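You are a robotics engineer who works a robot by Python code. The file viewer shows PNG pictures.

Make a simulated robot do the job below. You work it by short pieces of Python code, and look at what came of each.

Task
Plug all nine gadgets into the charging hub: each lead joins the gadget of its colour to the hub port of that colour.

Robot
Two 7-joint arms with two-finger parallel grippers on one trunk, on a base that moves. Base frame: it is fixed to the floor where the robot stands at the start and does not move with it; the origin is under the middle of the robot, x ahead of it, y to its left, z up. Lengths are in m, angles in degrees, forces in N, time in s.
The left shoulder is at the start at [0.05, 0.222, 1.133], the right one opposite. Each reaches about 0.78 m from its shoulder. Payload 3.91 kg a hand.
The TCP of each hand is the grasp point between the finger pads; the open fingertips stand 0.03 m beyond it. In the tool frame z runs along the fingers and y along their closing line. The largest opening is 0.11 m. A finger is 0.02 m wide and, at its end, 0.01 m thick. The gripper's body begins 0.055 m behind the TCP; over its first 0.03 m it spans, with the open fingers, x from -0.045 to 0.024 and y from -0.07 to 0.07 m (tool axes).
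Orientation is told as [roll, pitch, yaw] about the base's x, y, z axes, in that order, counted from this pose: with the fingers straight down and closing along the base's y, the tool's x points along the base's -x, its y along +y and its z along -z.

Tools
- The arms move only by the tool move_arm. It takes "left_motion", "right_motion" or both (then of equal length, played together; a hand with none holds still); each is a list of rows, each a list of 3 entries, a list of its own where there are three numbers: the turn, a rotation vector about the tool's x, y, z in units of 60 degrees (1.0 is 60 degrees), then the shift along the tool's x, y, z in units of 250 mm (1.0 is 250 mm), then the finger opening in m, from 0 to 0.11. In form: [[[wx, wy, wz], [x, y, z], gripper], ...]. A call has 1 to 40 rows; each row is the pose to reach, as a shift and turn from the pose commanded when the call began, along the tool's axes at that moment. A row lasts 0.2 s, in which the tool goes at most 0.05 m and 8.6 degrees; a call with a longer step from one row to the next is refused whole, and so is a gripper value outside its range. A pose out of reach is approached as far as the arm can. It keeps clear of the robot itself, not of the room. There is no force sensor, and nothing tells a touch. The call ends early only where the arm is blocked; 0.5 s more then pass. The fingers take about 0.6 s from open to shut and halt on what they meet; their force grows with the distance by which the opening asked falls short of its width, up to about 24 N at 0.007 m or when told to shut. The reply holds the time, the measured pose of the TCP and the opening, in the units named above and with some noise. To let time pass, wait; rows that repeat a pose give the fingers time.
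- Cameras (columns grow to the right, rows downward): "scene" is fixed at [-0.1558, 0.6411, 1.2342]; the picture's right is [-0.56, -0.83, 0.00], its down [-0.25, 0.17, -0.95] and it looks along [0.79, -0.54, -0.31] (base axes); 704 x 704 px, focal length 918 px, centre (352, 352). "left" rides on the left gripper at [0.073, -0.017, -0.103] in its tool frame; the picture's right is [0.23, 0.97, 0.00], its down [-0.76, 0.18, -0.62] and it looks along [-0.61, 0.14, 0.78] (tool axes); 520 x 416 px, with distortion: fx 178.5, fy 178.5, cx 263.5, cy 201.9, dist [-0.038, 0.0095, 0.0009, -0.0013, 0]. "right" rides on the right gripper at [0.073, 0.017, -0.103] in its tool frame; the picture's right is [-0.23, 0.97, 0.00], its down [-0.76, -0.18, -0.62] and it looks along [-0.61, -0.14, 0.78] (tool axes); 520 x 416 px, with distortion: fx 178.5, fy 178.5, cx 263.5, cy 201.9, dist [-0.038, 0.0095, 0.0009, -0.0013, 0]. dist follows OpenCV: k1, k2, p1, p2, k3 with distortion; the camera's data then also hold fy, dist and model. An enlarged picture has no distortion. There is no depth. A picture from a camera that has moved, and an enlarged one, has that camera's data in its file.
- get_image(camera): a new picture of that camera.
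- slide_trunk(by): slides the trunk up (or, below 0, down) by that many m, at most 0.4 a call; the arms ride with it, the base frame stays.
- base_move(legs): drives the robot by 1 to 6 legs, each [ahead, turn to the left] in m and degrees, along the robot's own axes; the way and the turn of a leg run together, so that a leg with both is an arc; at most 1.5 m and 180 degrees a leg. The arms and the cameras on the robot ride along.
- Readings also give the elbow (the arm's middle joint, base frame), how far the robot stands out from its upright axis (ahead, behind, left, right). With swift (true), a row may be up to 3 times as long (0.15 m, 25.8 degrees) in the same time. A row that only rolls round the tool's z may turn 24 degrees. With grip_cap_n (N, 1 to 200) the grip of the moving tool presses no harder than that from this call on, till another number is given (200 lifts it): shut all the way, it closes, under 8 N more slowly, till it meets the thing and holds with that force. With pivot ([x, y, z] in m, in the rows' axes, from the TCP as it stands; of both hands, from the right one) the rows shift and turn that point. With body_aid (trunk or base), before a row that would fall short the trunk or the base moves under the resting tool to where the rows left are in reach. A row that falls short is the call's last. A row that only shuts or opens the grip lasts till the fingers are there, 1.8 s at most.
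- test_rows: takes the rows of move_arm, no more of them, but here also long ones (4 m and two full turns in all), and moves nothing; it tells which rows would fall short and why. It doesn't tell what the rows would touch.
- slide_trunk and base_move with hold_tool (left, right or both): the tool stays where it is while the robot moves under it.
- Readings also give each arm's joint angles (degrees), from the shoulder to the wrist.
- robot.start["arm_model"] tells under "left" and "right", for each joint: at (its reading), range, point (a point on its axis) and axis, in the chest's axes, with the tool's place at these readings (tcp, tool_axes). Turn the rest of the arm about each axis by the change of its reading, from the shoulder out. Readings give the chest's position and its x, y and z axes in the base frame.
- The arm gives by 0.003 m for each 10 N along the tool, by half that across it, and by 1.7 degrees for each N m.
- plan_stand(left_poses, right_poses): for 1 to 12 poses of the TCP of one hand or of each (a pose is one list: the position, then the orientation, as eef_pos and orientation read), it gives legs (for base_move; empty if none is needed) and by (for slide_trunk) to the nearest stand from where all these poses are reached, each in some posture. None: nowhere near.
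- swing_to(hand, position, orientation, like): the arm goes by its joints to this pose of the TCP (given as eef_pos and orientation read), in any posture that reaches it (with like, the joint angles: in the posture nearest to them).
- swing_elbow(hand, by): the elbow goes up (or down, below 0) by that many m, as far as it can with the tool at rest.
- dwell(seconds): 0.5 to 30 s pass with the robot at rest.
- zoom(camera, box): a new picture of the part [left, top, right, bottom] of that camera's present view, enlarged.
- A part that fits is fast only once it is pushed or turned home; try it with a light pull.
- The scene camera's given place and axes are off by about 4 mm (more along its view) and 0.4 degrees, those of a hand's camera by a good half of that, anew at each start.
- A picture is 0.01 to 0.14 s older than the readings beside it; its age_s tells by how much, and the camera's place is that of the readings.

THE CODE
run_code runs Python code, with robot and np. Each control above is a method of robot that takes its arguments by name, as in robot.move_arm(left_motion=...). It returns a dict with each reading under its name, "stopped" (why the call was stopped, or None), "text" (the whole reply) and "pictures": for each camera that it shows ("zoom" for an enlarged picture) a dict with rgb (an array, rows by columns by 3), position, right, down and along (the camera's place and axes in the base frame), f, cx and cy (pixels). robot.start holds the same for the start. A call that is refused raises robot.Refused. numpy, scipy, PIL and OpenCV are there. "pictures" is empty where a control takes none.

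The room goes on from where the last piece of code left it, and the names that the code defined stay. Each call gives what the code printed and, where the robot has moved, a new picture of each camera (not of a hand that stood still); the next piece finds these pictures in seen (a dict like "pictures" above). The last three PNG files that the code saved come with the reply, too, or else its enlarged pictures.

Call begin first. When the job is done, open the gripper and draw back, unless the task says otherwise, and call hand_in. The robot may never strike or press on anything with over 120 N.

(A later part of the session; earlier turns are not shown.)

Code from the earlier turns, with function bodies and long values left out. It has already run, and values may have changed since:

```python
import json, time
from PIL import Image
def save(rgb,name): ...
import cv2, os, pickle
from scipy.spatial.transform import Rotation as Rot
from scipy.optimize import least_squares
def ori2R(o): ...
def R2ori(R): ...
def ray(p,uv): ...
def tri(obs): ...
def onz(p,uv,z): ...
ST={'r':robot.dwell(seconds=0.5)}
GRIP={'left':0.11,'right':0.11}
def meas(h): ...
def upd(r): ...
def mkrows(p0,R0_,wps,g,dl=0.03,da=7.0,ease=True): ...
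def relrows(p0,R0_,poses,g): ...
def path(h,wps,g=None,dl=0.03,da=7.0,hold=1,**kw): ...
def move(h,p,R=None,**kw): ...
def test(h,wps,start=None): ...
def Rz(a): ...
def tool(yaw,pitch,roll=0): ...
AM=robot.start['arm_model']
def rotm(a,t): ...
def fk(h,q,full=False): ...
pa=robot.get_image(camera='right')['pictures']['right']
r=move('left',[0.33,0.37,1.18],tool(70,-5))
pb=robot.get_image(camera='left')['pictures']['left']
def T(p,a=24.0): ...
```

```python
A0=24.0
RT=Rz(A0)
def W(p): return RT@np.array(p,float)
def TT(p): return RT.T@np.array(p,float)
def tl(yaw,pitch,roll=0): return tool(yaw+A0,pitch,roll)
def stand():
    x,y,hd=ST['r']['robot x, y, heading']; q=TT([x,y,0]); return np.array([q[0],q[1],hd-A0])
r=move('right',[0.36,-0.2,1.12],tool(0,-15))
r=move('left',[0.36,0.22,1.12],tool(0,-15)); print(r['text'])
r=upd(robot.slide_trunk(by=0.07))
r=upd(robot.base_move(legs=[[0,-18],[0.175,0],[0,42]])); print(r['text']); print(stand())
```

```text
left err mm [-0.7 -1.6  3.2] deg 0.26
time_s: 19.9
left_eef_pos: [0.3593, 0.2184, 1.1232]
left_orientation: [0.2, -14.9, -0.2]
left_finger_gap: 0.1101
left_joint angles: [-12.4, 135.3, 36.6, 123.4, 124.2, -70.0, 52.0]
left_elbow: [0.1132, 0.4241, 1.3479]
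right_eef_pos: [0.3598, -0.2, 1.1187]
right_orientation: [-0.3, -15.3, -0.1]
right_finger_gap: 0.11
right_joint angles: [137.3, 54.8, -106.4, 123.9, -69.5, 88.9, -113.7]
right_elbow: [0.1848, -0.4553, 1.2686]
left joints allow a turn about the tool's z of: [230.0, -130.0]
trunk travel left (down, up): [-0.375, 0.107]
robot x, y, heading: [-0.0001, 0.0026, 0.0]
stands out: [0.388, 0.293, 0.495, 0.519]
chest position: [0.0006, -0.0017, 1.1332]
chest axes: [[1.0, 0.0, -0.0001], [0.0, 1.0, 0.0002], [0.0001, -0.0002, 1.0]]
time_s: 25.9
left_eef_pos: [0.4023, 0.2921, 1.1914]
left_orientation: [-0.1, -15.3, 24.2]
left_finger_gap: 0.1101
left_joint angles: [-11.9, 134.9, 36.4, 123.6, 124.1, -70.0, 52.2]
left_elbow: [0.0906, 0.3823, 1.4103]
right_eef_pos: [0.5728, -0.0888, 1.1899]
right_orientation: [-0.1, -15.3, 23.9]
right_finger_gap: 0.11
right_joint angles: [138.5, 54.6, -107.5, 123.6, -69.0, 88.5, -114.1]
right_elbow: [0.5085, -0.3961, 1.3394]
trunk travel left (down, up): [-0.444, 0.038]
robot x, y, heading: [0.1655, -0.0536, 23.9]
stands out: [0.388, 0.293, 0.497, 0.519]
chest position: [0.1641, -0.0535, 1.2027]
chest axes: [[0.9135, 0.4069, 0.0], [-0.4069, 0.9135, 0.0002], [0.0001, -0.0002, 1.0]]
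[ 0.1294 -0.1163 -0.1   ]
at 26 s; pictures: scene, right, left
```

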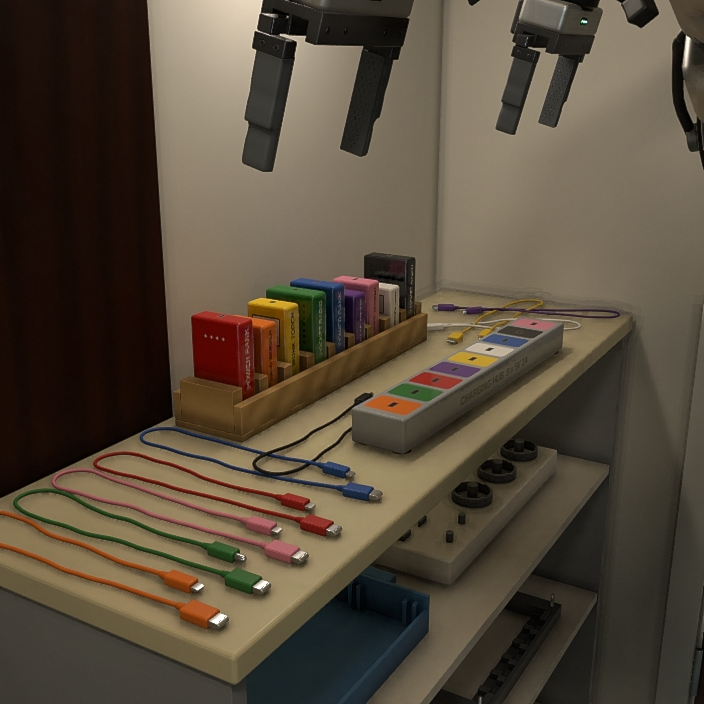

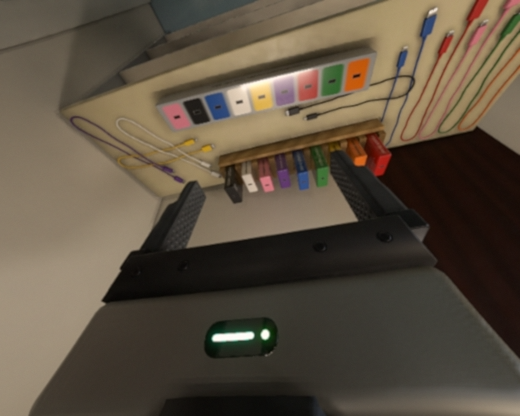

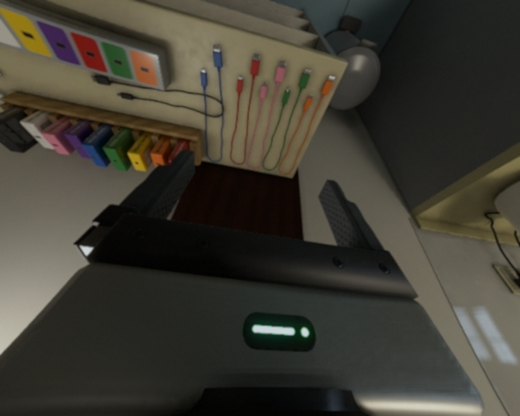

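```python
from PIL import ImageDraw
# ---- everything below is in the shelf frame (u ahead, v left, z up)
def meas(h):
    r=ST['r']; return TT(r[h+'_eef_pos']),RT.T@ori2R(r[h+'_orientation'])
def tl(yaw,pitch,roll=0): return tool(yaw,pitch,roll)
CMD={h:meas(h) for h in ('left','right')}
def resync(h=None):
    for k in ([h] if h else ['left','right']): CMD[k]=meas(k)
def ang(Ra,Rb): return np.degrees(np.linalg.norm(Rot.from_matrix(Ra.T@Rb).as_rotvec()))
def path(h,wps,g=None,dl=0.03,da=7.0,hold=1,quiet=False,**kw):
    if g is not None: GRIP[h]=g
    p0,Rr=CMD[h]
    poses=mkrows(p0,Rr,[(np.array(p,float),R) for p,R in wps],GRIP[h],dl,da)
    poses+= [poses[-1]]*hold
    ST['ok']=True
    while poses:
        ch,poses=poses[:40],poses[40:]
        r=upd(robot.move_arm(**{h+'_motion':relrows(p0,Rr,ch,GRIP[h])},**kw))
        if r.get('stopped') or 'out of reach' in r['text'] or 'blocked' in r['text']:
            print(r['text']); resync(h); ST['ok']=False; return r
        p0,Rr=ch[-1]; CMD[h]=ch[-1]
    p,R=meas(h); pt,Rt=wps[-1]
    e=(p-np.array(pt))*1000; ea=np.degrees(Rot.from_matrix(R@Rt.T).as_rotvec())
    if not quiet: print(h,'at',p,'err mm',e.round(1),'deg',ea.round(2),'gap',r[h+'_finger_gap'],'q',r[h+'_joint angles'])
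    return r
def move(h,p=None,R=None,**kw):
    if R is None: R=CMD[h][1]
    if p is None: p=CMD[h][0]
    return path(h,[(np.array(p,float),R)],**kw)
def test(h,wps):
    p0,Rr=CMD[h]
    return robot.test_rows(**{h+'_motion':relrows(p0,Rr,[(np.array(p,float),R) for p,R in wps],GRIP[h])})['text']
def orth(M):
    U,_,Vt=np.linalg.svd(M); return U@Vt
NOM={}
for h in ('left','right'):
    p=robot.start['pictures'][h]; Rt=ori2R(robot.start[h+'_orientation'])
    Rc=orth(np.array([p['right'],p['down'],p['along']]).T)
    NOM[h]=(Rt.T@(p['position']-np.array(robot.start[h+'_eef_pos'])),Rt.T@Rc)
    print(h,NOM[h])
def conv(p,cam):
    d=dict(cam=cam,rgb=np.asarray(p['rgb']),C=TT(p['position']),R=RT.T@orth(np.array([p['right'],p['down'],p['along']]).T),f=p['f'],cx=p['cx'],cy=p['cy'],dist=p.get('dist'))
    d['cmd']={k:(v[0].copy(),v[1].copy()) for k,v in CMD.items()}; d['meas']={k:meas(k) for k in CMD}
    return d
def full(cam): return conv(robot.get_image(camera=cam)['pictures'][cam],cam)
def zoom(cam,box): return conv(robot.zoom(camera=cam,box=[float(b) for b in box])['pictures']['zoom'],cam)
def proj(p,X):
    X=np.atleast_2d(X); Y=(X-p['C'])@p['R']; x=Y[:,0]/Y[:,2]; y=Y[:,1]/Y[:,2]
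    if p['dist'] is not None:
        k1,k2,p1,p2,k3=p['dist']; r2=x*x+y*y; s=1+k1*r2+k2*r2*r2
        x,y=x*s+2*p1*x*y+p2*(r2+2*x*x),y*s+p1*(r2+2*y*y)+2*p2*x*y
    o=np.c_[x*p['f']+p['cx'],y*p['f']+p['cy']]; o[Y[:,2]<=0]=-1e5
    return o
def ray(p,uv):
    if p['dist'] is not None:
        K=np.array([[p['f'],0,p['cx']],[0,p['f'],p['cy']],[0,0,1]])
        xy=cv2.undistortPointsIter(np.array([[uv]],float),K,np.array(p['dist']),None,None,(3,100,1e-9))[0,0]
    else: xy=np.array([(uv[0]-p['cx'])/p['f'],(uv[1]-p['cy'])/p['f']])
    d=p['R']@np.array([xy[0],xy[1],1]); return p['C'],d/np.linalg.norm(d)
def look(cam,X,half,fp=None):
    "zoom round 3D point X; half = half width in m"
    if fp is None: fp=full(cam)
    X=np.array(X,float); d=X-fp['C']; d/=np.linalg.norm(d)
    e1=np.cross(fp['R'][:,1],d); e1/=np.linalg.norm(e1); e2=np.cross(d,e1)
    H,Wd=fp['rgb'].shape[:2]
    uv=proj(fp,[X+half*e1,X-half*e1,X+half*e2*H/Wd,X-half*e2*H/Wd])
    lo=uv.min(0);hi=uv.max(0)
    return zoom(cam,[max(0,lo[0]),max(0,lo[1]),min(Wd,hi[0]),min(H,hi[1])])
def ortho(pics,u0,u1,v0,v1,z,res=0.0005,grid=0.05,name=None):
    us=np.arange(u1,u0,-res);vs=np.arange(v1,v0,-res)
    V,U=np.meshgrid(vs,us);X=np.c_[U.ravel(),V.ravel(),np.full(U.size,z)]
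    out=np.zeros(U.shape+(3,),np.uint8);best=np.full(U.shape,-1e9)
    for p in pics:
        uv=proj(p,X).reshape(U.shape+(2,)).astype(np.float32)-0.5;H,Wd=p['rgb'].shape[:2]
        im=cv2.remap(p['rgb'],uv[...,0],uv[...,1],cv2.INTER_CUBIC)
        sc=np.minimum(np.minimum(uv[...,0],Wd-1-uv[...,0]),np.minimum(uv[...,1],H-1-uv[...,1]))
        m=(sc>0)&(sc>best);out[m]=im[m];best[m]=sc[m]
    I=Image.fromarray(out)
    if grid:
        D=ImageDraw.Draw(I)
        for u in np.arange(np.ceil(u0/grid)*grid,u1,grid):
            y=(u1-u)/res;D.text((2,y-11),'%.3f'%u,fill=(0,255,255))
            for v in np.arange(np.ceil(v0/grid)*grid,v1,grid):
                x=(v1-v)/res;D.line([x-3,y,x+3,y],fill=(0,255,255));D.line([x,y-3,x,y+3],fill=(0,255,255))
        for v in np.arange(np.ceil(v0/grid)*grid,v1,grid): D.text(((v1-v)/res+2,2),'%.3f'%v,fill=(0,255,255))
    if name: I.save(name)
    return np.array(I)
def tiles(cam,u0,u1,v0,v1,z,step=0.12):
    fp=full(cam);out=[]
    nu=int(np.ceil((u1-u0)/step));nv=int(np.ceil((v1-v0)/step))
    for i in range(nu):
        for j in range(nv):
            a,b=u0+(u1-u0)*i/nu,u0+(u1-u0)*(i+1)/nu;c,d=v0+(v1-v0)*j/nv,v0+(v1-v0)*(j+1)/nv
            uv=proj(fp,[[a,c,z],[a,d,z],[b,c,z],[b,d,z]]);lo=uv.min(0)-2;hi=uv.max(0)+2;H,Wd=fp['rgb'].shape[:2]
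            box=[max(0,lo[0]),max(0,lo[1]),min(Wd,hi[0]),min(H,hi[1])]
            if box[2]-box[0]>8 and box[3]-box[1]>8: out.append(zoom(cam,box))
    return out
print(test('left',[([0.62,0.08,1.10],tl(0,-5))]),test('right',[([0.62,-0.45,1.10],tl(0,-5))]))
move('left',[0.62,0.08,1.10],tl(0,-5));move('right',[0.62,-0.45,1.10],tl(0,-5));print(ST['r']['text'])
t0=time.time()
TL=tiles('left',0.45,0.82,-0.3,0.27,0.853);TR=tiles('right',0.45,0.82,-0.78,-0.2,0.853);print(time.time()-t0)
ortho(TL,0.45,0.82,-0.3,0.27,0.853,name='a.png');ortho(TR,0.45,0.82,-0.78,-0.2,0.853,name='b.png')
```

```text
left (array([ 0.0744, -0.0184, -0.1027]), array([[ 0.2292, -0.7615, -0.6063],
       [ 0.9734,  0.1795,  0.1425],
       [ 0.0003, -0.6228,  0.7824]]))
right (array([ 0.0728,  0.017 , -0.103 ]), array([[-0.227 , -0.7632, -0.6049],
       [ 0.9739, -0.1778, -0.1411],
       [ 0.0002, -0.6212,  0.7837]]))
every row is in reach every row is in reach
left at [0.6207 0.0825 1.0999] err mm [ 0.7  2.5 -0.1] deg [ 0.3  -0.1  -0.07] gap 0.1101 q [-50.9, 146.9, 49.1, 91.8, 118.9, -71.2, 43.2]
right at [ 0.6231 -0.4517  1.1002] err mm [ 3.1 -1.7  0.2] deg [-0.2  -0.    0.28] gap 0.11 q [119.5, 54.8, -116.1, 86.8, -75.9, 85.3, -151.9]
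time_s: 29.8
left_eef_pos: [0.5335, 0.3279, 1.1]
left_orientation: [0.3, -5.2, 24.0]
left_finger_gap: 0.1101
left_joint angles: [-50.7, 146.8, 49.2, 91.8, 119.0, -71.3, 43.3]
left_elbow: [0.2451, 0.3925, 1.3531]
right_eef_pos: [0.7529, -0.1592, 1.1002]
right_orientation: [-0.2, -5.0, 24.3]
right_finger_gap: 0.11
right_joint angles: [119.5, 54.8, -116.1, 86.8, -75.9, 85.3, -151.9]
right_elbow: [0.5459, -0.3797, 1.2834]
right joints allow a turn about the tool's z of: [330.0, -20.0]
trunk travel left (down, up): [-0.444, 0.038]
robot x, y, heading: [0.1655, -0.0536, 23.9]
stands out: [0.536, 0.293, 0.447, 0.524]
chest position: [0.1636, -0.0529, 1.2011]
chest axes: [[0.9133, 0.4073, -0.0001], [-0.4073, 0.9133, -0.0001], [0.0001, 0.0001, 1.0]]
22.422194957733154
at 30 s; pictures: scene, right, left, a.png, b.png
```

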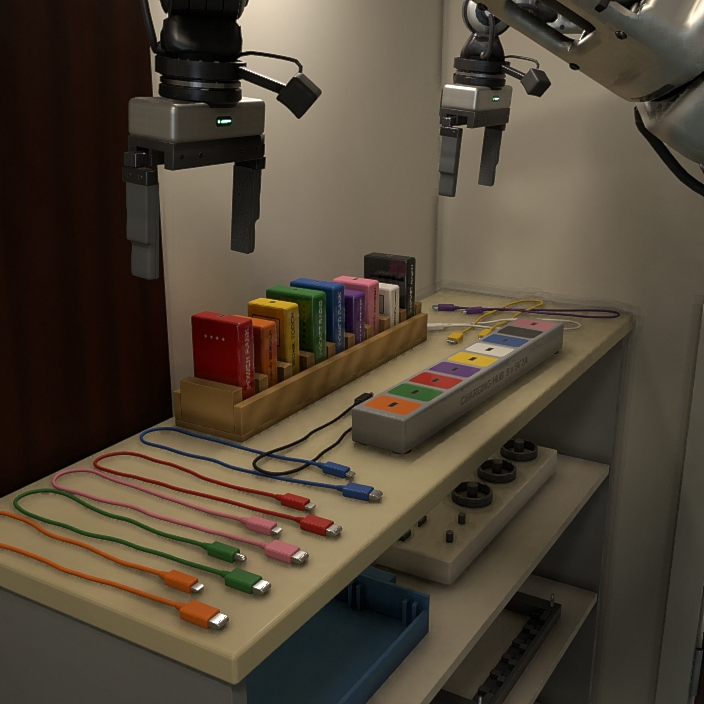

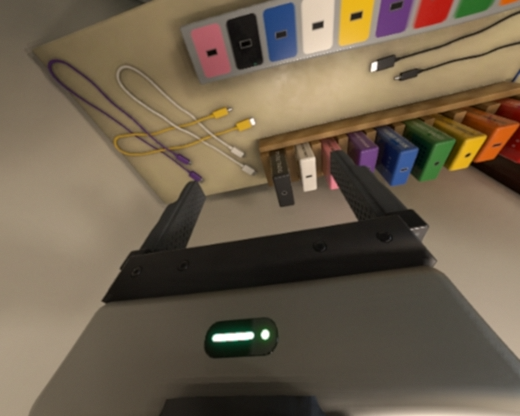

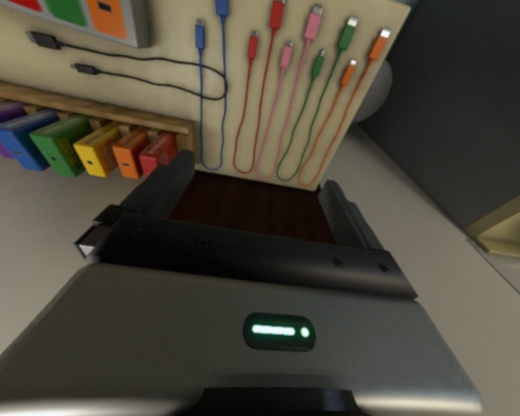

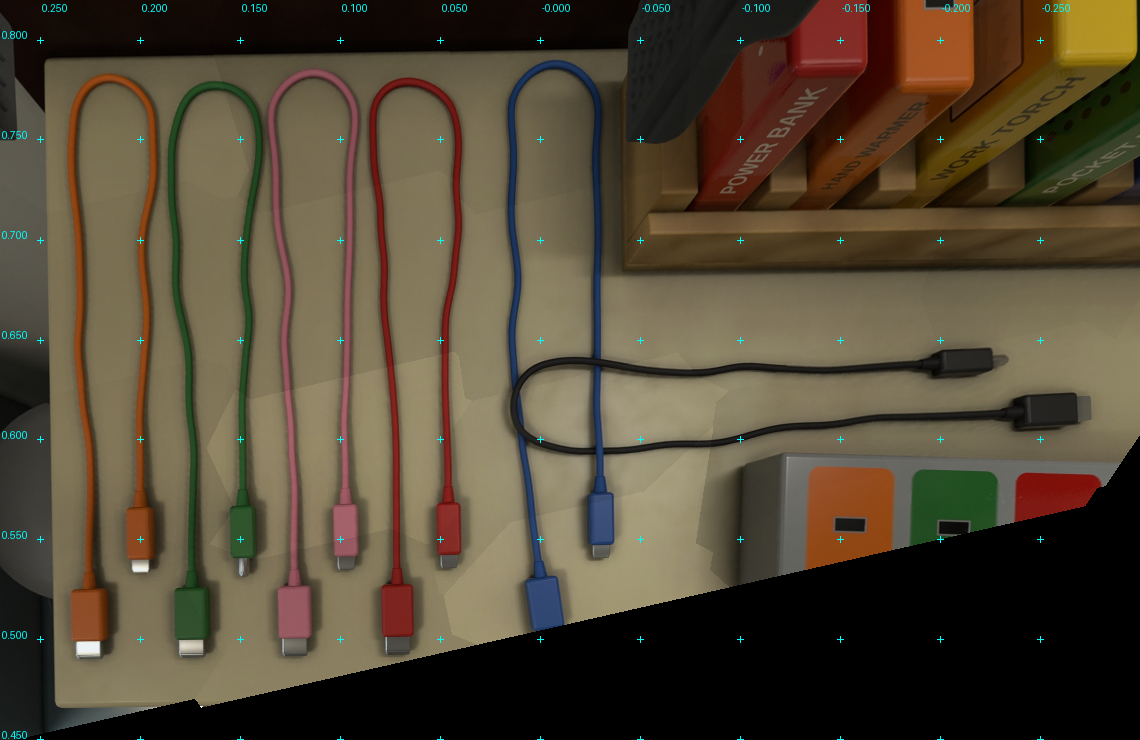

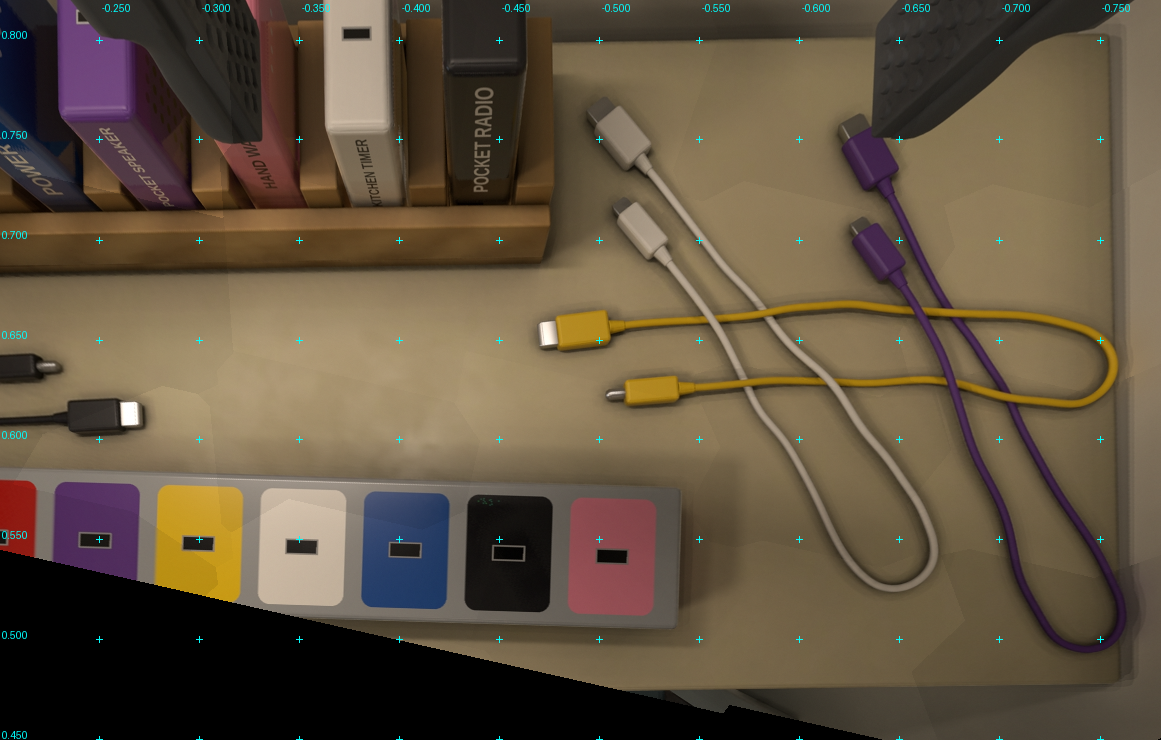

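```python
SC=full('scene'); print(SC['C'],SC['R'])
# yaw so that the scene camera sees the hand from the side, then from the front
move('left',[0.52,0.12,1.0],tl(-52+90,0),g=0.025,hold=4)
p=look('scene',CMD['left'][0]+[0,0,0.07],0.125); 
def overlay_tool(p,h,name):
    I=Image.fromarray(p['rgb']);D=ImageDraw.Draw(I);P,R=p['meas'][h]
    for z in np.arange(-0.2,0.031,0.01):
        for x in np.arange(-0.1,0.101,0.01):
            uv=proj(p,P+R@(np.array([x,0,z]) if OV=='x' else np.array([0,x,z])))[0]
            c=(255,0,0) if abs(x)<1e-6 or abs(z)<1e-6 else ((255,255,0) if abs(round(x*100))%5==0 and abs(round(z*100))%5==0 else (0,255,255))
            D.ellipse([uv[0]-1,uv[1]-1,uv[0]+1,uv[1]+1],fill=c)
    I.save(name)
OV='x';overlay_tool(p,'left','a.png')
move('left',None,tl(-52,0))
p=look('scene',CMD['left'][0]+[0,0,0.07],0.125);OV='y';overlay_tool(p,'left','b.png')
```

```text
[0.1184 0.649  1.2342] [[-0.8501 -0.1611  0.5014]
 [-0.5266  0.2601 -0.8093]
 [-0.     -0.952  -0.306 ]]
left at [0.5197 0.1207 1.0004] err mm [-0.3  0.7  0.4] deg [-0.1 -0.2  0.1] gap 0.0254 q [-48.0, 136.6, 34.0, 116.4, 109.0, -57.2, 90.8]
left at [0.5196 0.1212 1.0006] err mm [-0.4  1.2  0.6] deg [-0.14  0.02 -0.1 ] gap 0.0254 q [-53.3, 131.8, 41.9, 116.3, 104.6, -63.6, 2.2]
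at 35 s; pictures: scene, left, a.png, b.png
```

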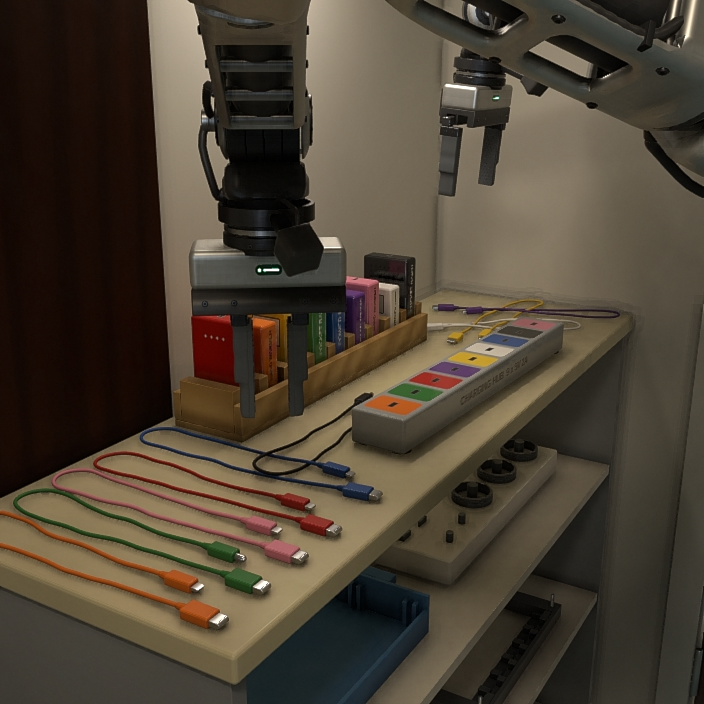

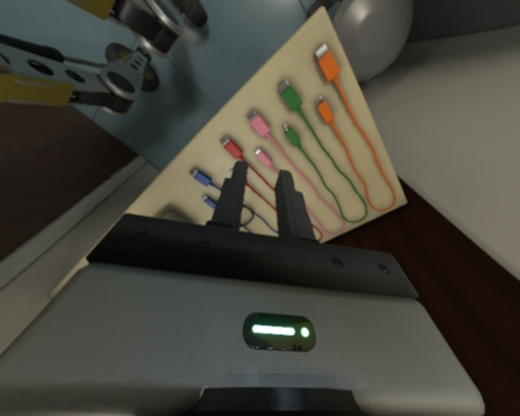

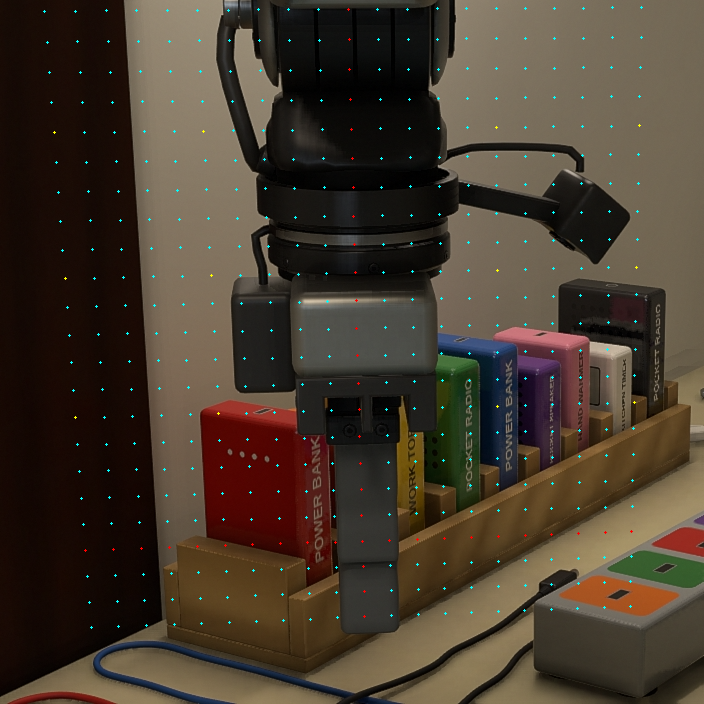

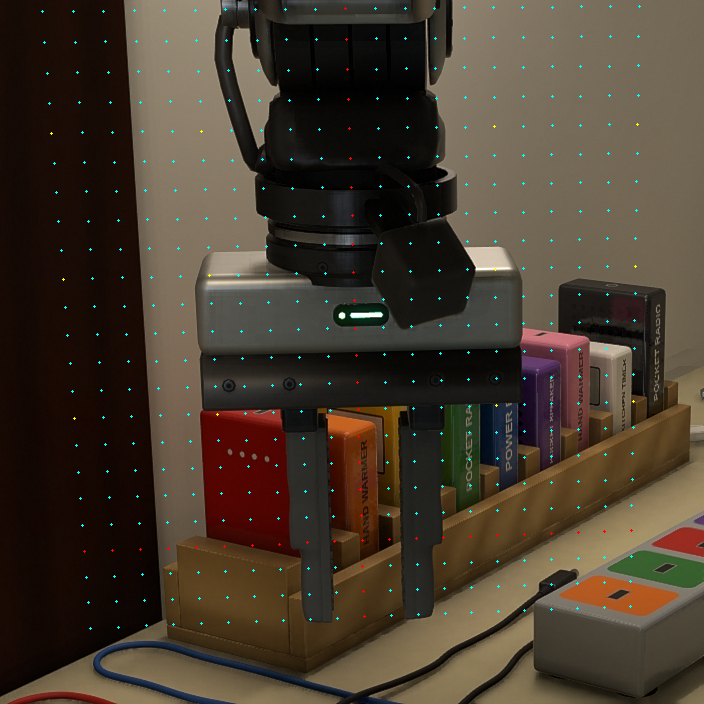

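```python
move('left',[0.66,-0.12,1.08],tl(0,-10),g=0.11)
move('right',[0.66,-0.40,1.08],tl(0,-10))
TL2=tiles('left',0.70,0.80,-0.30,-0.04,0.945,0.09);TR2=tiles('right',0.70,0.80,-0.48,-0.22,0.945,0.09)
a=ortho(TL2,0.69,0.81,-0.30,-0.04,0.945,0.00025,0.02);b=ortho(TR2,0.69,0.81,-0.48,-0.22,0.945,0.00025,0.02)
save(np.vstack([a[:480,:1040],b[:480,:1040]]),'a.png')
p=look('right',[0.545,-0.345,0.89],0.03); save(p['rgb'],'b.png')
```

```text
time_s: 36.2
left_eef_pos: [0.5244, 0.2513, 1.0358]
left_orientation: [0.9, -4.5, -4.8]
left_finger_gap: 0.11
left_joint angles: [-65.6, 147.0, 63.1, 102.0, 104.5, -70.6, 33.8]
left_elbow: [0.2789, 0.4045, 1.2983]
left hand out of reach, approached as far as the arm can: row 5 (row 5: joint 1, 2 at its end (1 is at the shoulder); short by 0.016 m and 3.0 degrees)
right_eef_pos: [0.7528, -0.1576, 1.1005]
right_orientation: [-0.2, -5.1, 24.3]
right_finger_gap: 0.11
right_joint angles: [119.5, 54.8, -116.1, 86.9, -76.0, 85.3, -151.8]
right_elbow: [0.5463, -0.3801, 1.2831]
left joints allow a turn about the tool's z of: [200.0, -130.0]
trunk travel left (down, up): [-0.444, 0.038]
robot x, y, heading: [0.1655, -0.0536, 23.9]
stands out: [0.536, 0.293, 0.439, 0.524]
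chest position: [0.1629, -0.053, 1.2002]
chest axes: [[0.9133, 0.4073, 0.0002], [-0.4073, 0.9133, 0.0], [-0.0002, -0.0001, 1.0]]
right at [ 0.6618 -0.4002  1.0794] err mm [ 1.8 -0.2 -0.6] deg [-0.2   0.2   0.07] gap 0.11 q [115.1, 46.5, -115.7, 84.4, -78.1, 77.0, -145.9]
Traceback (most recent call last):
  File "code11", line 6, in <module>
    p=look('right',[0.545,-0.345,0.89],0.03); save(p['rgb'],'b.png')
  File "code9", line 68, in look
    return zoom(cam,[max(0,lo[0]),max(0,lo[1]),min(Wd,hi[0]),min(H,hi[1])])
  File "code9", line 46, in zoom
    def zoom(cam,box): return conv(robot.zoom(camera=cam,box=[float(b) for b in box])['pictures']['zoom'],cam)
                                   ~~~~~~~~~~^^^^^^^^^^^^^^^^^^^^^^^^^^^^^^^^^^^^^^^^
Refused: -3.775964181770007 is not a number from 0 to 416
at 37 s; pictures: scene, right, left, a.png
```

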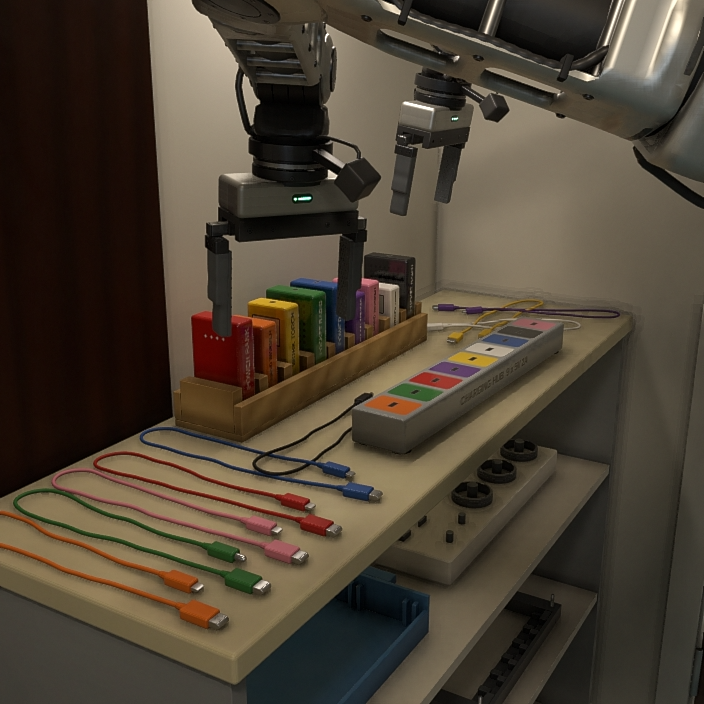

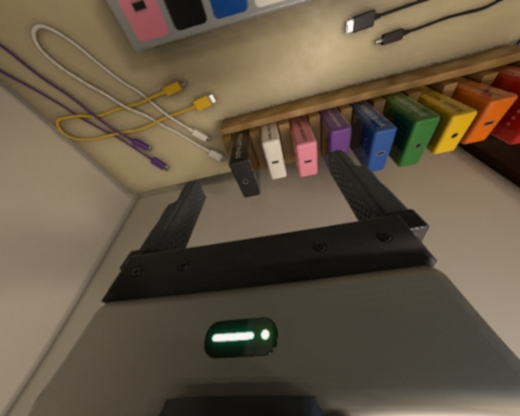

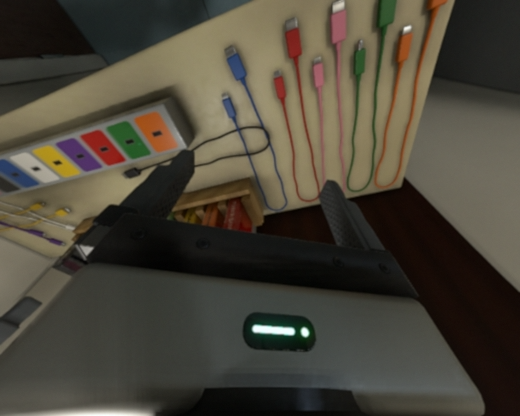

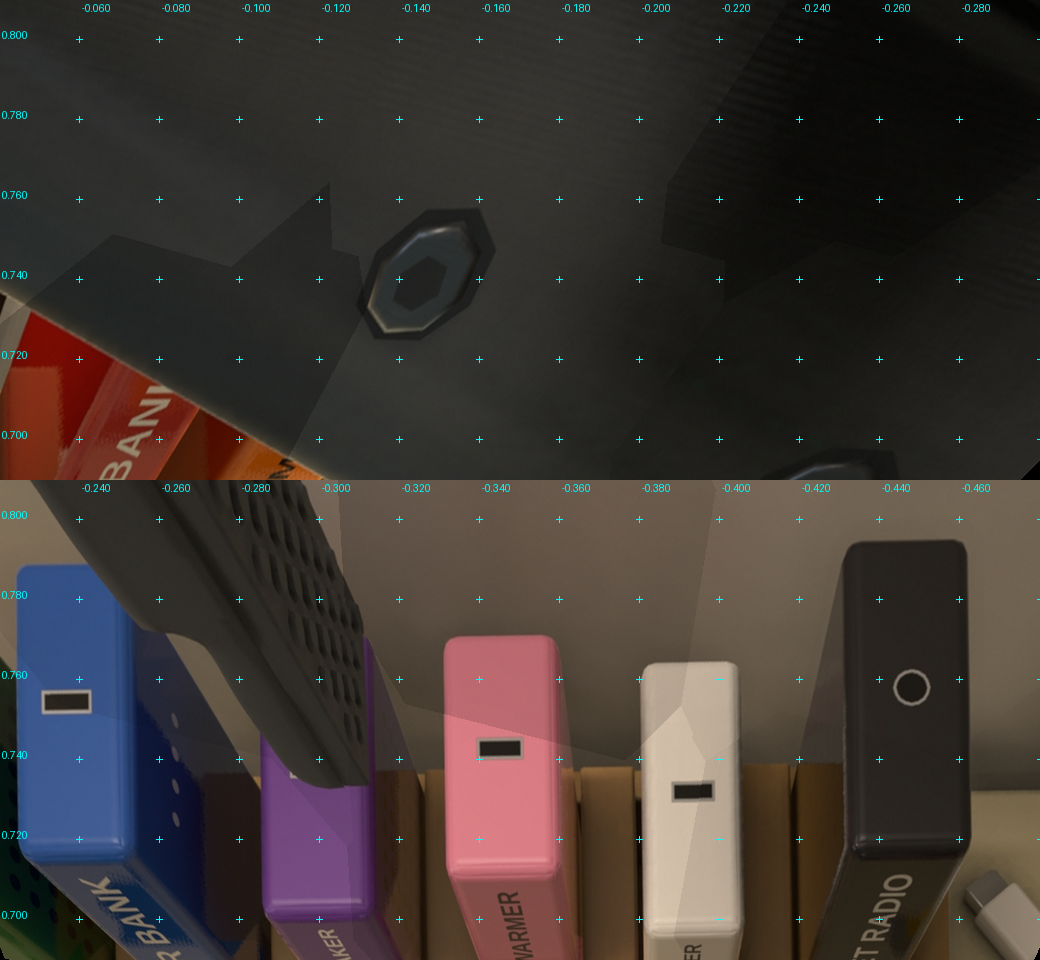

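```python
LIM=np.array(AM['left']['range'])
def chest(st=None,z=None):
    if st is None: st=stand()
    if z is None: z=ST['r']['chest position'][2]
    return np.array([st[0],st[1],z]),Rz(st[2])
def ik(h,p,R,q0,st=None,z=None,w=0.02):
    c,Rc=chest(st,z);pt=Rc.T@(np.array(p)-c);Rt=Rc.T@R;q0=np.clip(np.array(q0,float),LIM[:,0]+2.5,LIM[:,1]-2.5)
    def f(q):
        P,Rq=fk(h,q);return np.r_[(P-pt)*1000,np.degrees(Rot.from_matrix(Rq@Rt.T).as_rotvec())*3,w*(q-q0)]
    s=least_squares(f,q0,bounds=(LIM[:,0]+2,LIM[:,1]-2));e=f(s.x)
    el=Rc@fk(h,s.x,True)[2][3]+c
    return s.x.round(0),round(float(np.linalg.norm(e[:6])),1),el.round(3)
def swing(h,p,R,like):
    r=upd(robot.swing_to(hand=h,position=W(p).tolist(),orientation=R2ori(RT@R).tolist(),like=[float(x) for x in like])); resync(h); print(h,CMD[h][0],r[h+'_joint angles'],r['stands out']); return r
LIKE=[100,45,-100,90,95,-70,30]
move('left',[0.45,0.2,1.17],tl(0,-30)); move('right',[0.45,-0.38,1.17],tl(0,-30))
for h in ('left','right'):
    q,e,el=ik(h,*CMD[h],LIKE);print(q,e,el)
    try: swing(h,*CMD[h],q)
    except robot.Refused as ex: print(ex)
print(ST['r']['text'])
```

```text
left at [0.4507 0.1961 1.1715] err mm [ 0.7 -3.9  1.5] deg [ 0.17 -0.1  -0.3 ] gap 0.11 q [-24.2, 90.5, 61.1, 139.8, 95.4, -94.2, 50.2]
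right at [ 0.4508 -0.3761  1.1675] err mm [ 0.8  3.9 -2.5] deg [-0.17 -0.2  -0.2 ] gap 0.11 q [141.5, 79.3, -105.7, 143.1, -83.5, 90.2, -116.7]
[118.  91. -81. 140.  96. -95.  49.] 0.0 [0.192 0.404 1.211]
left [0.4492 0.2004 1.1714] [-24.0, 90.1, 61.1, 139.5, 95.3, -94.8, 50.0] [0.346, 0.293, 0.582, 0.572]
[123.  79. -86. 142.  97. -94.  63.] 2.8 [ 0.241 -0.627  1.244]
right [ 0.4501 -0.3792  1.1701] [119.3, 79.8, -81.9, 142.4, 95.9, -94.6, 62.9] [0.346, 0.293, 0.582, 0.572]
time_s: 51.1
left_eef_pos: [0.3288, 0.3658, 1.1714]
left_orientation: [0.3, -30.0, 24.4]
left_finger_gap: 0.11
left_joint angles: [-24.0, 90.1, 61.1, 139.5, 95.3, -94.8, 50.0]
left_elbow: [0.0113, 0.4479, 1.2128]
right_eef_pos: [0.5654, -0.1633, 1.1701]
right_orientation: [0.1, -30.0, 23.8]
right_finger_gap: 0.11
right_joint angles: [119.3, 79.8, -81.9, 142.4, 95.9, -94.6, 62.9]
right_elbow: [0.4728, -0.4767, 1.2375]
trunk travel left (down, up): [-0.443, 0.039]
robot x, y, heading: [0.1655, -0.0536, 23.9]
stands out: [0.346, 0.293, 0.582, 0.572]
chest position: [0.1631, -0.0528, 1.2012]
chest axes: [[0.9133, 0.4073, 0.0001], [-0.4073, 0.9133, 0.0], [-0.0001, -0.0001, 1.0]]
at 51 s; pictures: scene, right, left
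```

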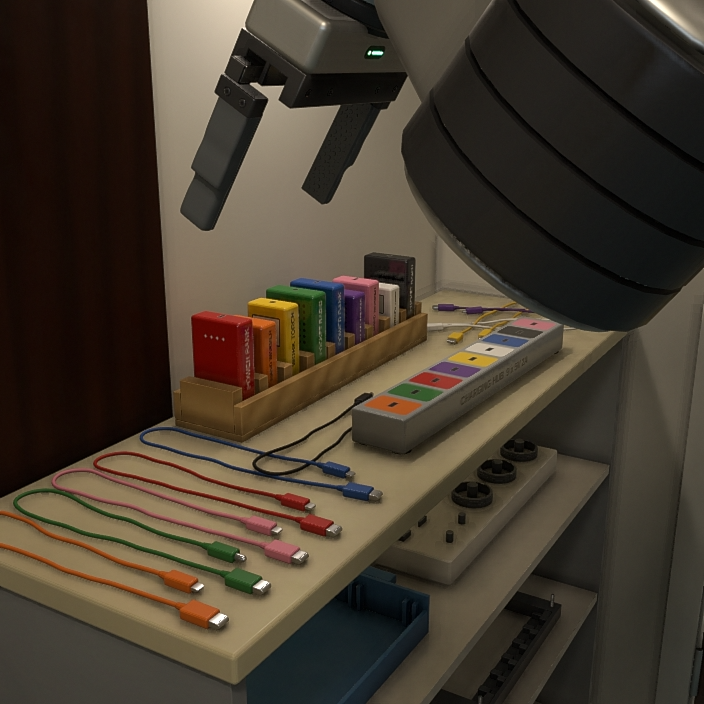

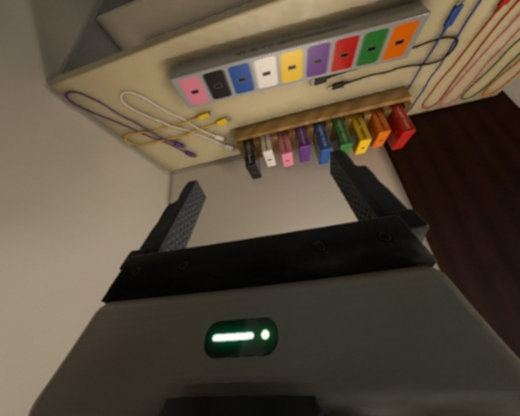

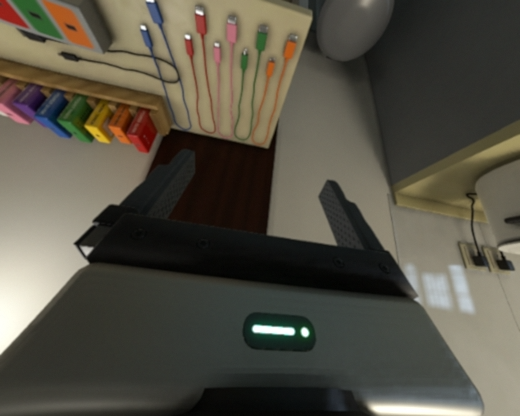

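```python
def rot_h(R): return R
move('right',[0.56,-0.38,1.12],tl(0,-30))
pL=np.array([0.56,0.08,1.12]);q,e,el=ik('left',pL,tl(0,-30),[95,50,-90,110,90,-70,40]);print(q,e,el)
try: swing('left',pL,tl(0,-30),q)
except robot.Refused as ex: print(ex)
```

```text
right at [ 0.561  -0.3805  1.1193] err mm [ 1.  -0.5 -0.7] deg [-0.   0.  -0.1] gap 0.11 q [105.4, 69.5, -89.3, 125.6, 78.3, -82.5, 56.8]
[105.  57. -88. 127.  77. -86.  70.] 0.0 [0.353 0.344 1.248]
left [0.5603 0.0796 1.12  ] [102.9, 56.1, -85.9, 126.2, 76.2, -87.4, 70.1] [0.457, 0.293, 0.518, 0.556]
at 57 s; pictures: scene, right, left
```

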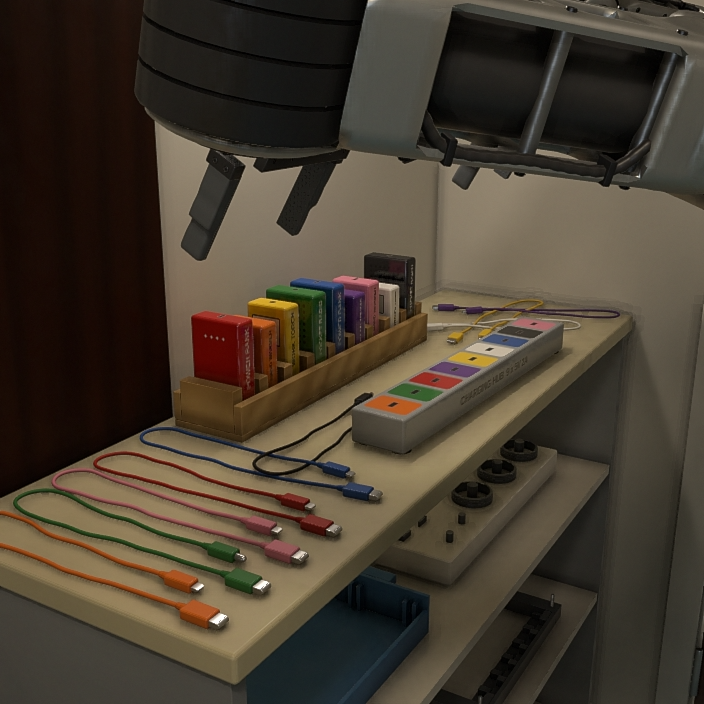

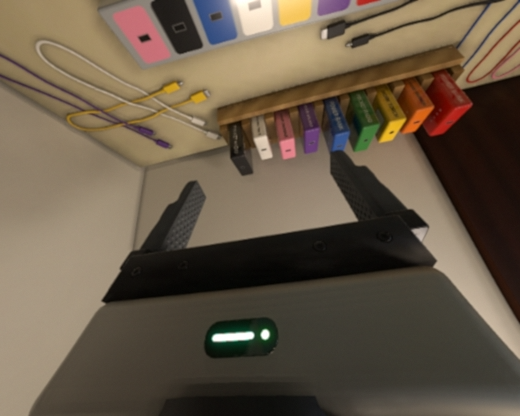

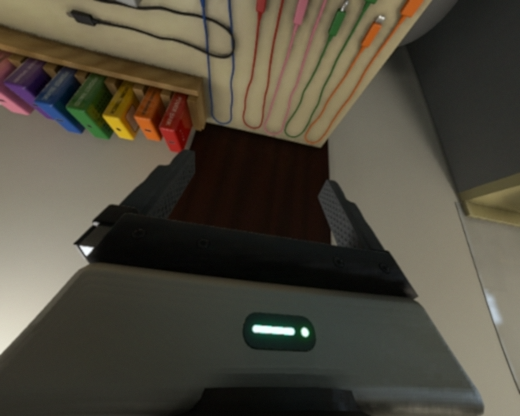

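```python
def tri(obs):
    A=np.zeros((3,3));b=np.zeros(3);rs=[ray(p,uv) for p,uv in obs]
    for o,d in rs:
        M=np.eye(3)-np.outer(d,d);A+=M;b+=M@o
    X=np.linalg.solve(A,b)
    return X,[round(float(1000*np.linalg.norm(np.cross(X-o,d))),2) for o,d in rs]
Z1=dict(SC);Z1.update(f=2309.2,cx=482.7,cy=306.7)
pr=TR2[0]
def via(p,X): return proj(p,X)[0]
for n,uv,X in [('blue',(395,130),(0.7545,-0.2368,0.945)),('pink',(491,123),(0.743,-0.3452,0.945)),('black',(577,64),(0.758,-0.448,0.945))]:
    print(n,tri([(Z1,uv),(pr,via(pr,X))]))
move('right',[0.64,-0.30,1.10],tl(0,-10));move('left',[0.64,-0.08,1.10],tl(0,-10))
TL3=tiles('left',0.70,0.79,-0.47,-0.05,0.945,0.11);TR3=tiles('right',0.70,0.79,-0.47,-0.05,0.945,0.11)
a=ortho(TL3,0.69,0.80,-0.49,-0.03,0.945,0.0004,0.02);b=ortho(TR3,0.69,0.80,-0.49,-0.03,0.945,0.0004,0.02)
save(np.vstack([a,b]),'a.png')
```

```text
blue (array([ 0.7298, -0.2561,  0.9739]), [0.74, 0.74])
pink (array([ 0.7316, -0.3477,  0.9587]), [0.73, 0.73])
black (array([ 0.7329, -0.4397,  0.9734]), [1.0, 1.0])
right at [ 0.6392 -0.3001  1.1007] err mm [-0.8 -0.1  0.7] deg [-0.   0.1  0.3] gap 0.11 q [103.1, 39.8, -92.1, 91.1, 92.4, -90.0, 50.8]
left at [ 0.6369 -0.0776  1.0994] err mm [-3.1  2.4 -0.6] deg [-0.1   0.1  -0.02] gap 0.11 q [99.0, 16.3, -86.5, 80.4, 88.6, -93.0, 64.0]
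at 61 s; pictures: scene, right, left, a.png
```

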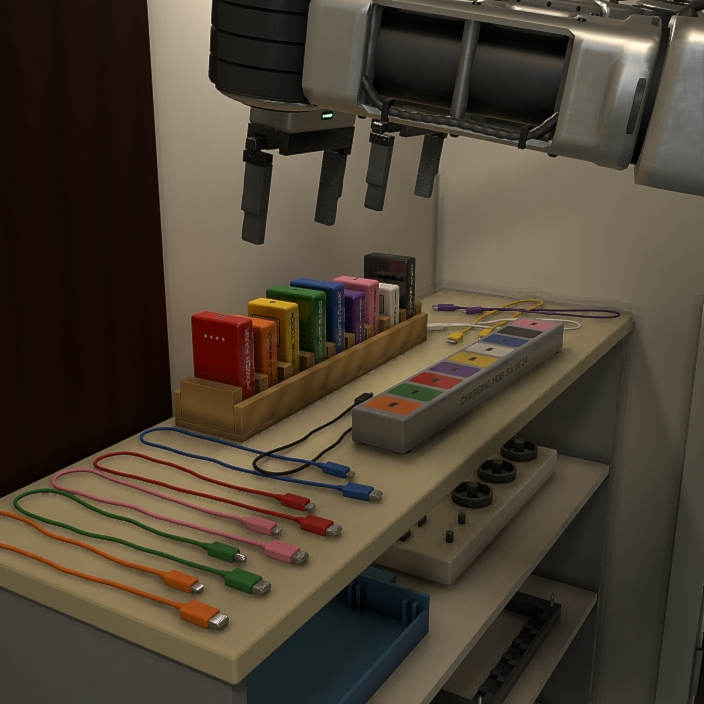

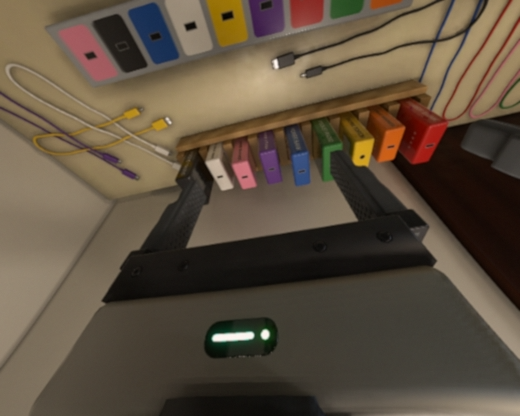

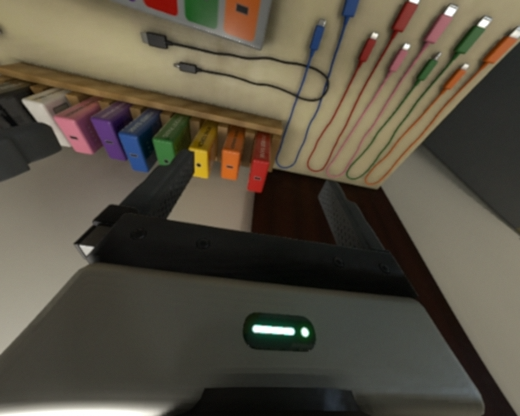

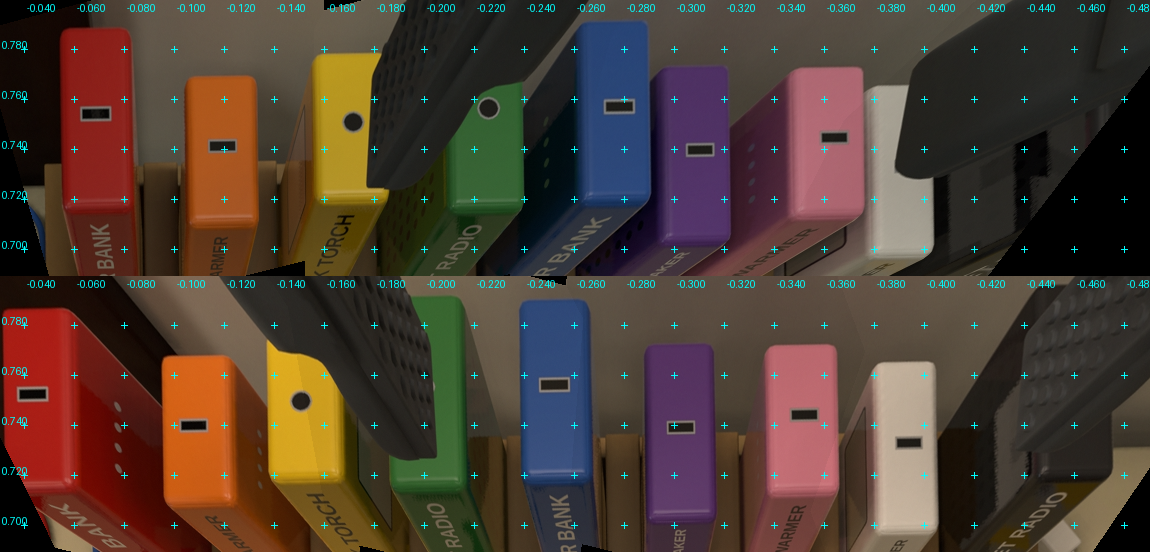

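```python
def ox(x,y,row): return np.array([0.80-(y-row*276)*0.0004,-0.03-x*0.0004,0.945])
Lp=dict(red=(95,114),orange=(222,146),yellow=(353,122),green=(488,108),blue=(619,107),purple=(700,150),pink=(834,137))
Rp=dict(red=(33,394),orange=(194,425),yellow=(301,401),blue=(554,385),purple=(681,427),pink=(804,415),white=(908,443))
PORT={}
for n in ['red','orange','yellow','green','blue','purple','pink','white','black']:
    obs=[]
    if n in Lp: obs.append((TL3[0],via(TL3[0],ox(*Lp[n],0))))
    if n in Rp: obs.append((TR3[0],via(TR3[0],ox(*Rp[n],1))))
    if n=='green': obs.append((Z1,(341,149)))
    if n=='white': obs.append((TR[0],via(TR[0],(0.8035,-0.4085+0.03,0.853))))
    if n=='black': obs=[(Z1,(577,64)),(pr,via(pr,(0.758,-0.448,0.945)))]
    X,e=tri(obs);print(n,X,e);PORT['g_'+n]=X
HUBN=['orange','green','red','purple','yellow','white','blue','black','pink']
g0=TT([0.575,0.0624,0.8907]);g1=TT([0.6601,-0.1501,0.8906])
for i,n in enumerate(HUBN): PORT['h_'+n]=g0+(g1-g0)*(i-1)/5
print({k:v for k,v in PORT.items() if k[0]=='h'})
KIND={k:('A' if k[0]=='h' else ('B' if k[2:] in('yellow','green','black') else 'C')) for k in PORT}
PYAW={k:(-2.0 if k[0]=='h' else 0.3) for k in PORT}
def patch(p,X,yaw,half=0.012,res=0.0001):
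    n=int(round(half/res));g=(np.arange(2*n+1)-n)*res
    B,A=np.meshgrid(-g,-g);Rr=Rz(yaw)
    Xs=X+np.c_[A.ravel(),B.ravel(),np.zeros(A.size)]@Rr.T
    uv=proj(p,Xs).reshape(A.shape+(2,)).astype(np.float32)-0.5
    return cv2.remap(p['rgb'],uv[...,0],uv[...,1],cv2.INTER_CUBIC)
fp=full('right');out=[]
for k in ['h_white','h_black','g_purple','g_white','g_yellow']:
    p=look('right',PORT[k],0.02,fp);out.append(patch(p,PORT[k],PYAW[k]))
fp=full('scene');out2=[]
for k in ['h_white','h_black','g_red','g_blue','g_yellow']:
    p=look('scene',PORT[k],0.04,fp);out2.append(patch(p,PORT[k],PYAW[k]))
save(np.vstack([np.hstack(out),np.hstack(out2)]),'a.png')
```

```text
red [ 0.7292 -0.0712  0.9737] [0.46, 0.46]
orange [ 0.7299 -0.1174  0.9589] [0.4, 0.4]
yellow [ 0.7303 -0.1635  0.9693] [0.35, 0.35]
green [ 0.7299 -0.2098  0.9742] [1.33, 1.33]
blue [ 0.7315 -0.2554  0.9744] [0.18, 0.18]
purple [ 0.7324 -0.3017  0.9543] [0.12, 0.12]
pink [ 0.7332 -0.3477  0.9593] [0.25, 0.25]
white [ 0.7333 -0.3933  0.9447] [0.07, 0.07]
black [ 0.7329 -0.4397  0.9734] [1.0, 1.0]
{'h_orange': array([ 0.5524, -0.1311,  0.8907]), 'h_green': array([ 0.5507, -0.1769,  0.8907]), 'h_red': array([ 0.5489, -0.2226,  0.8907]), 'h_purple': array([ 0.5472, -0.2684,  0.8907]), 'h_yellow': array([ 0.5455, -0.3141,  0.8906]), 'h_white': array([ 0.5437, -0.3599,  0.8906]), 'h_blue': array([ 0.542 , -0.4056,  0.8906]), 'h_black': array([ 0.5402, -0.4514,  0.8906]), 'h_pink': array([ 0.5385, -0.4971,  0.8906])}
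at 61 s; pictures: a.png
```

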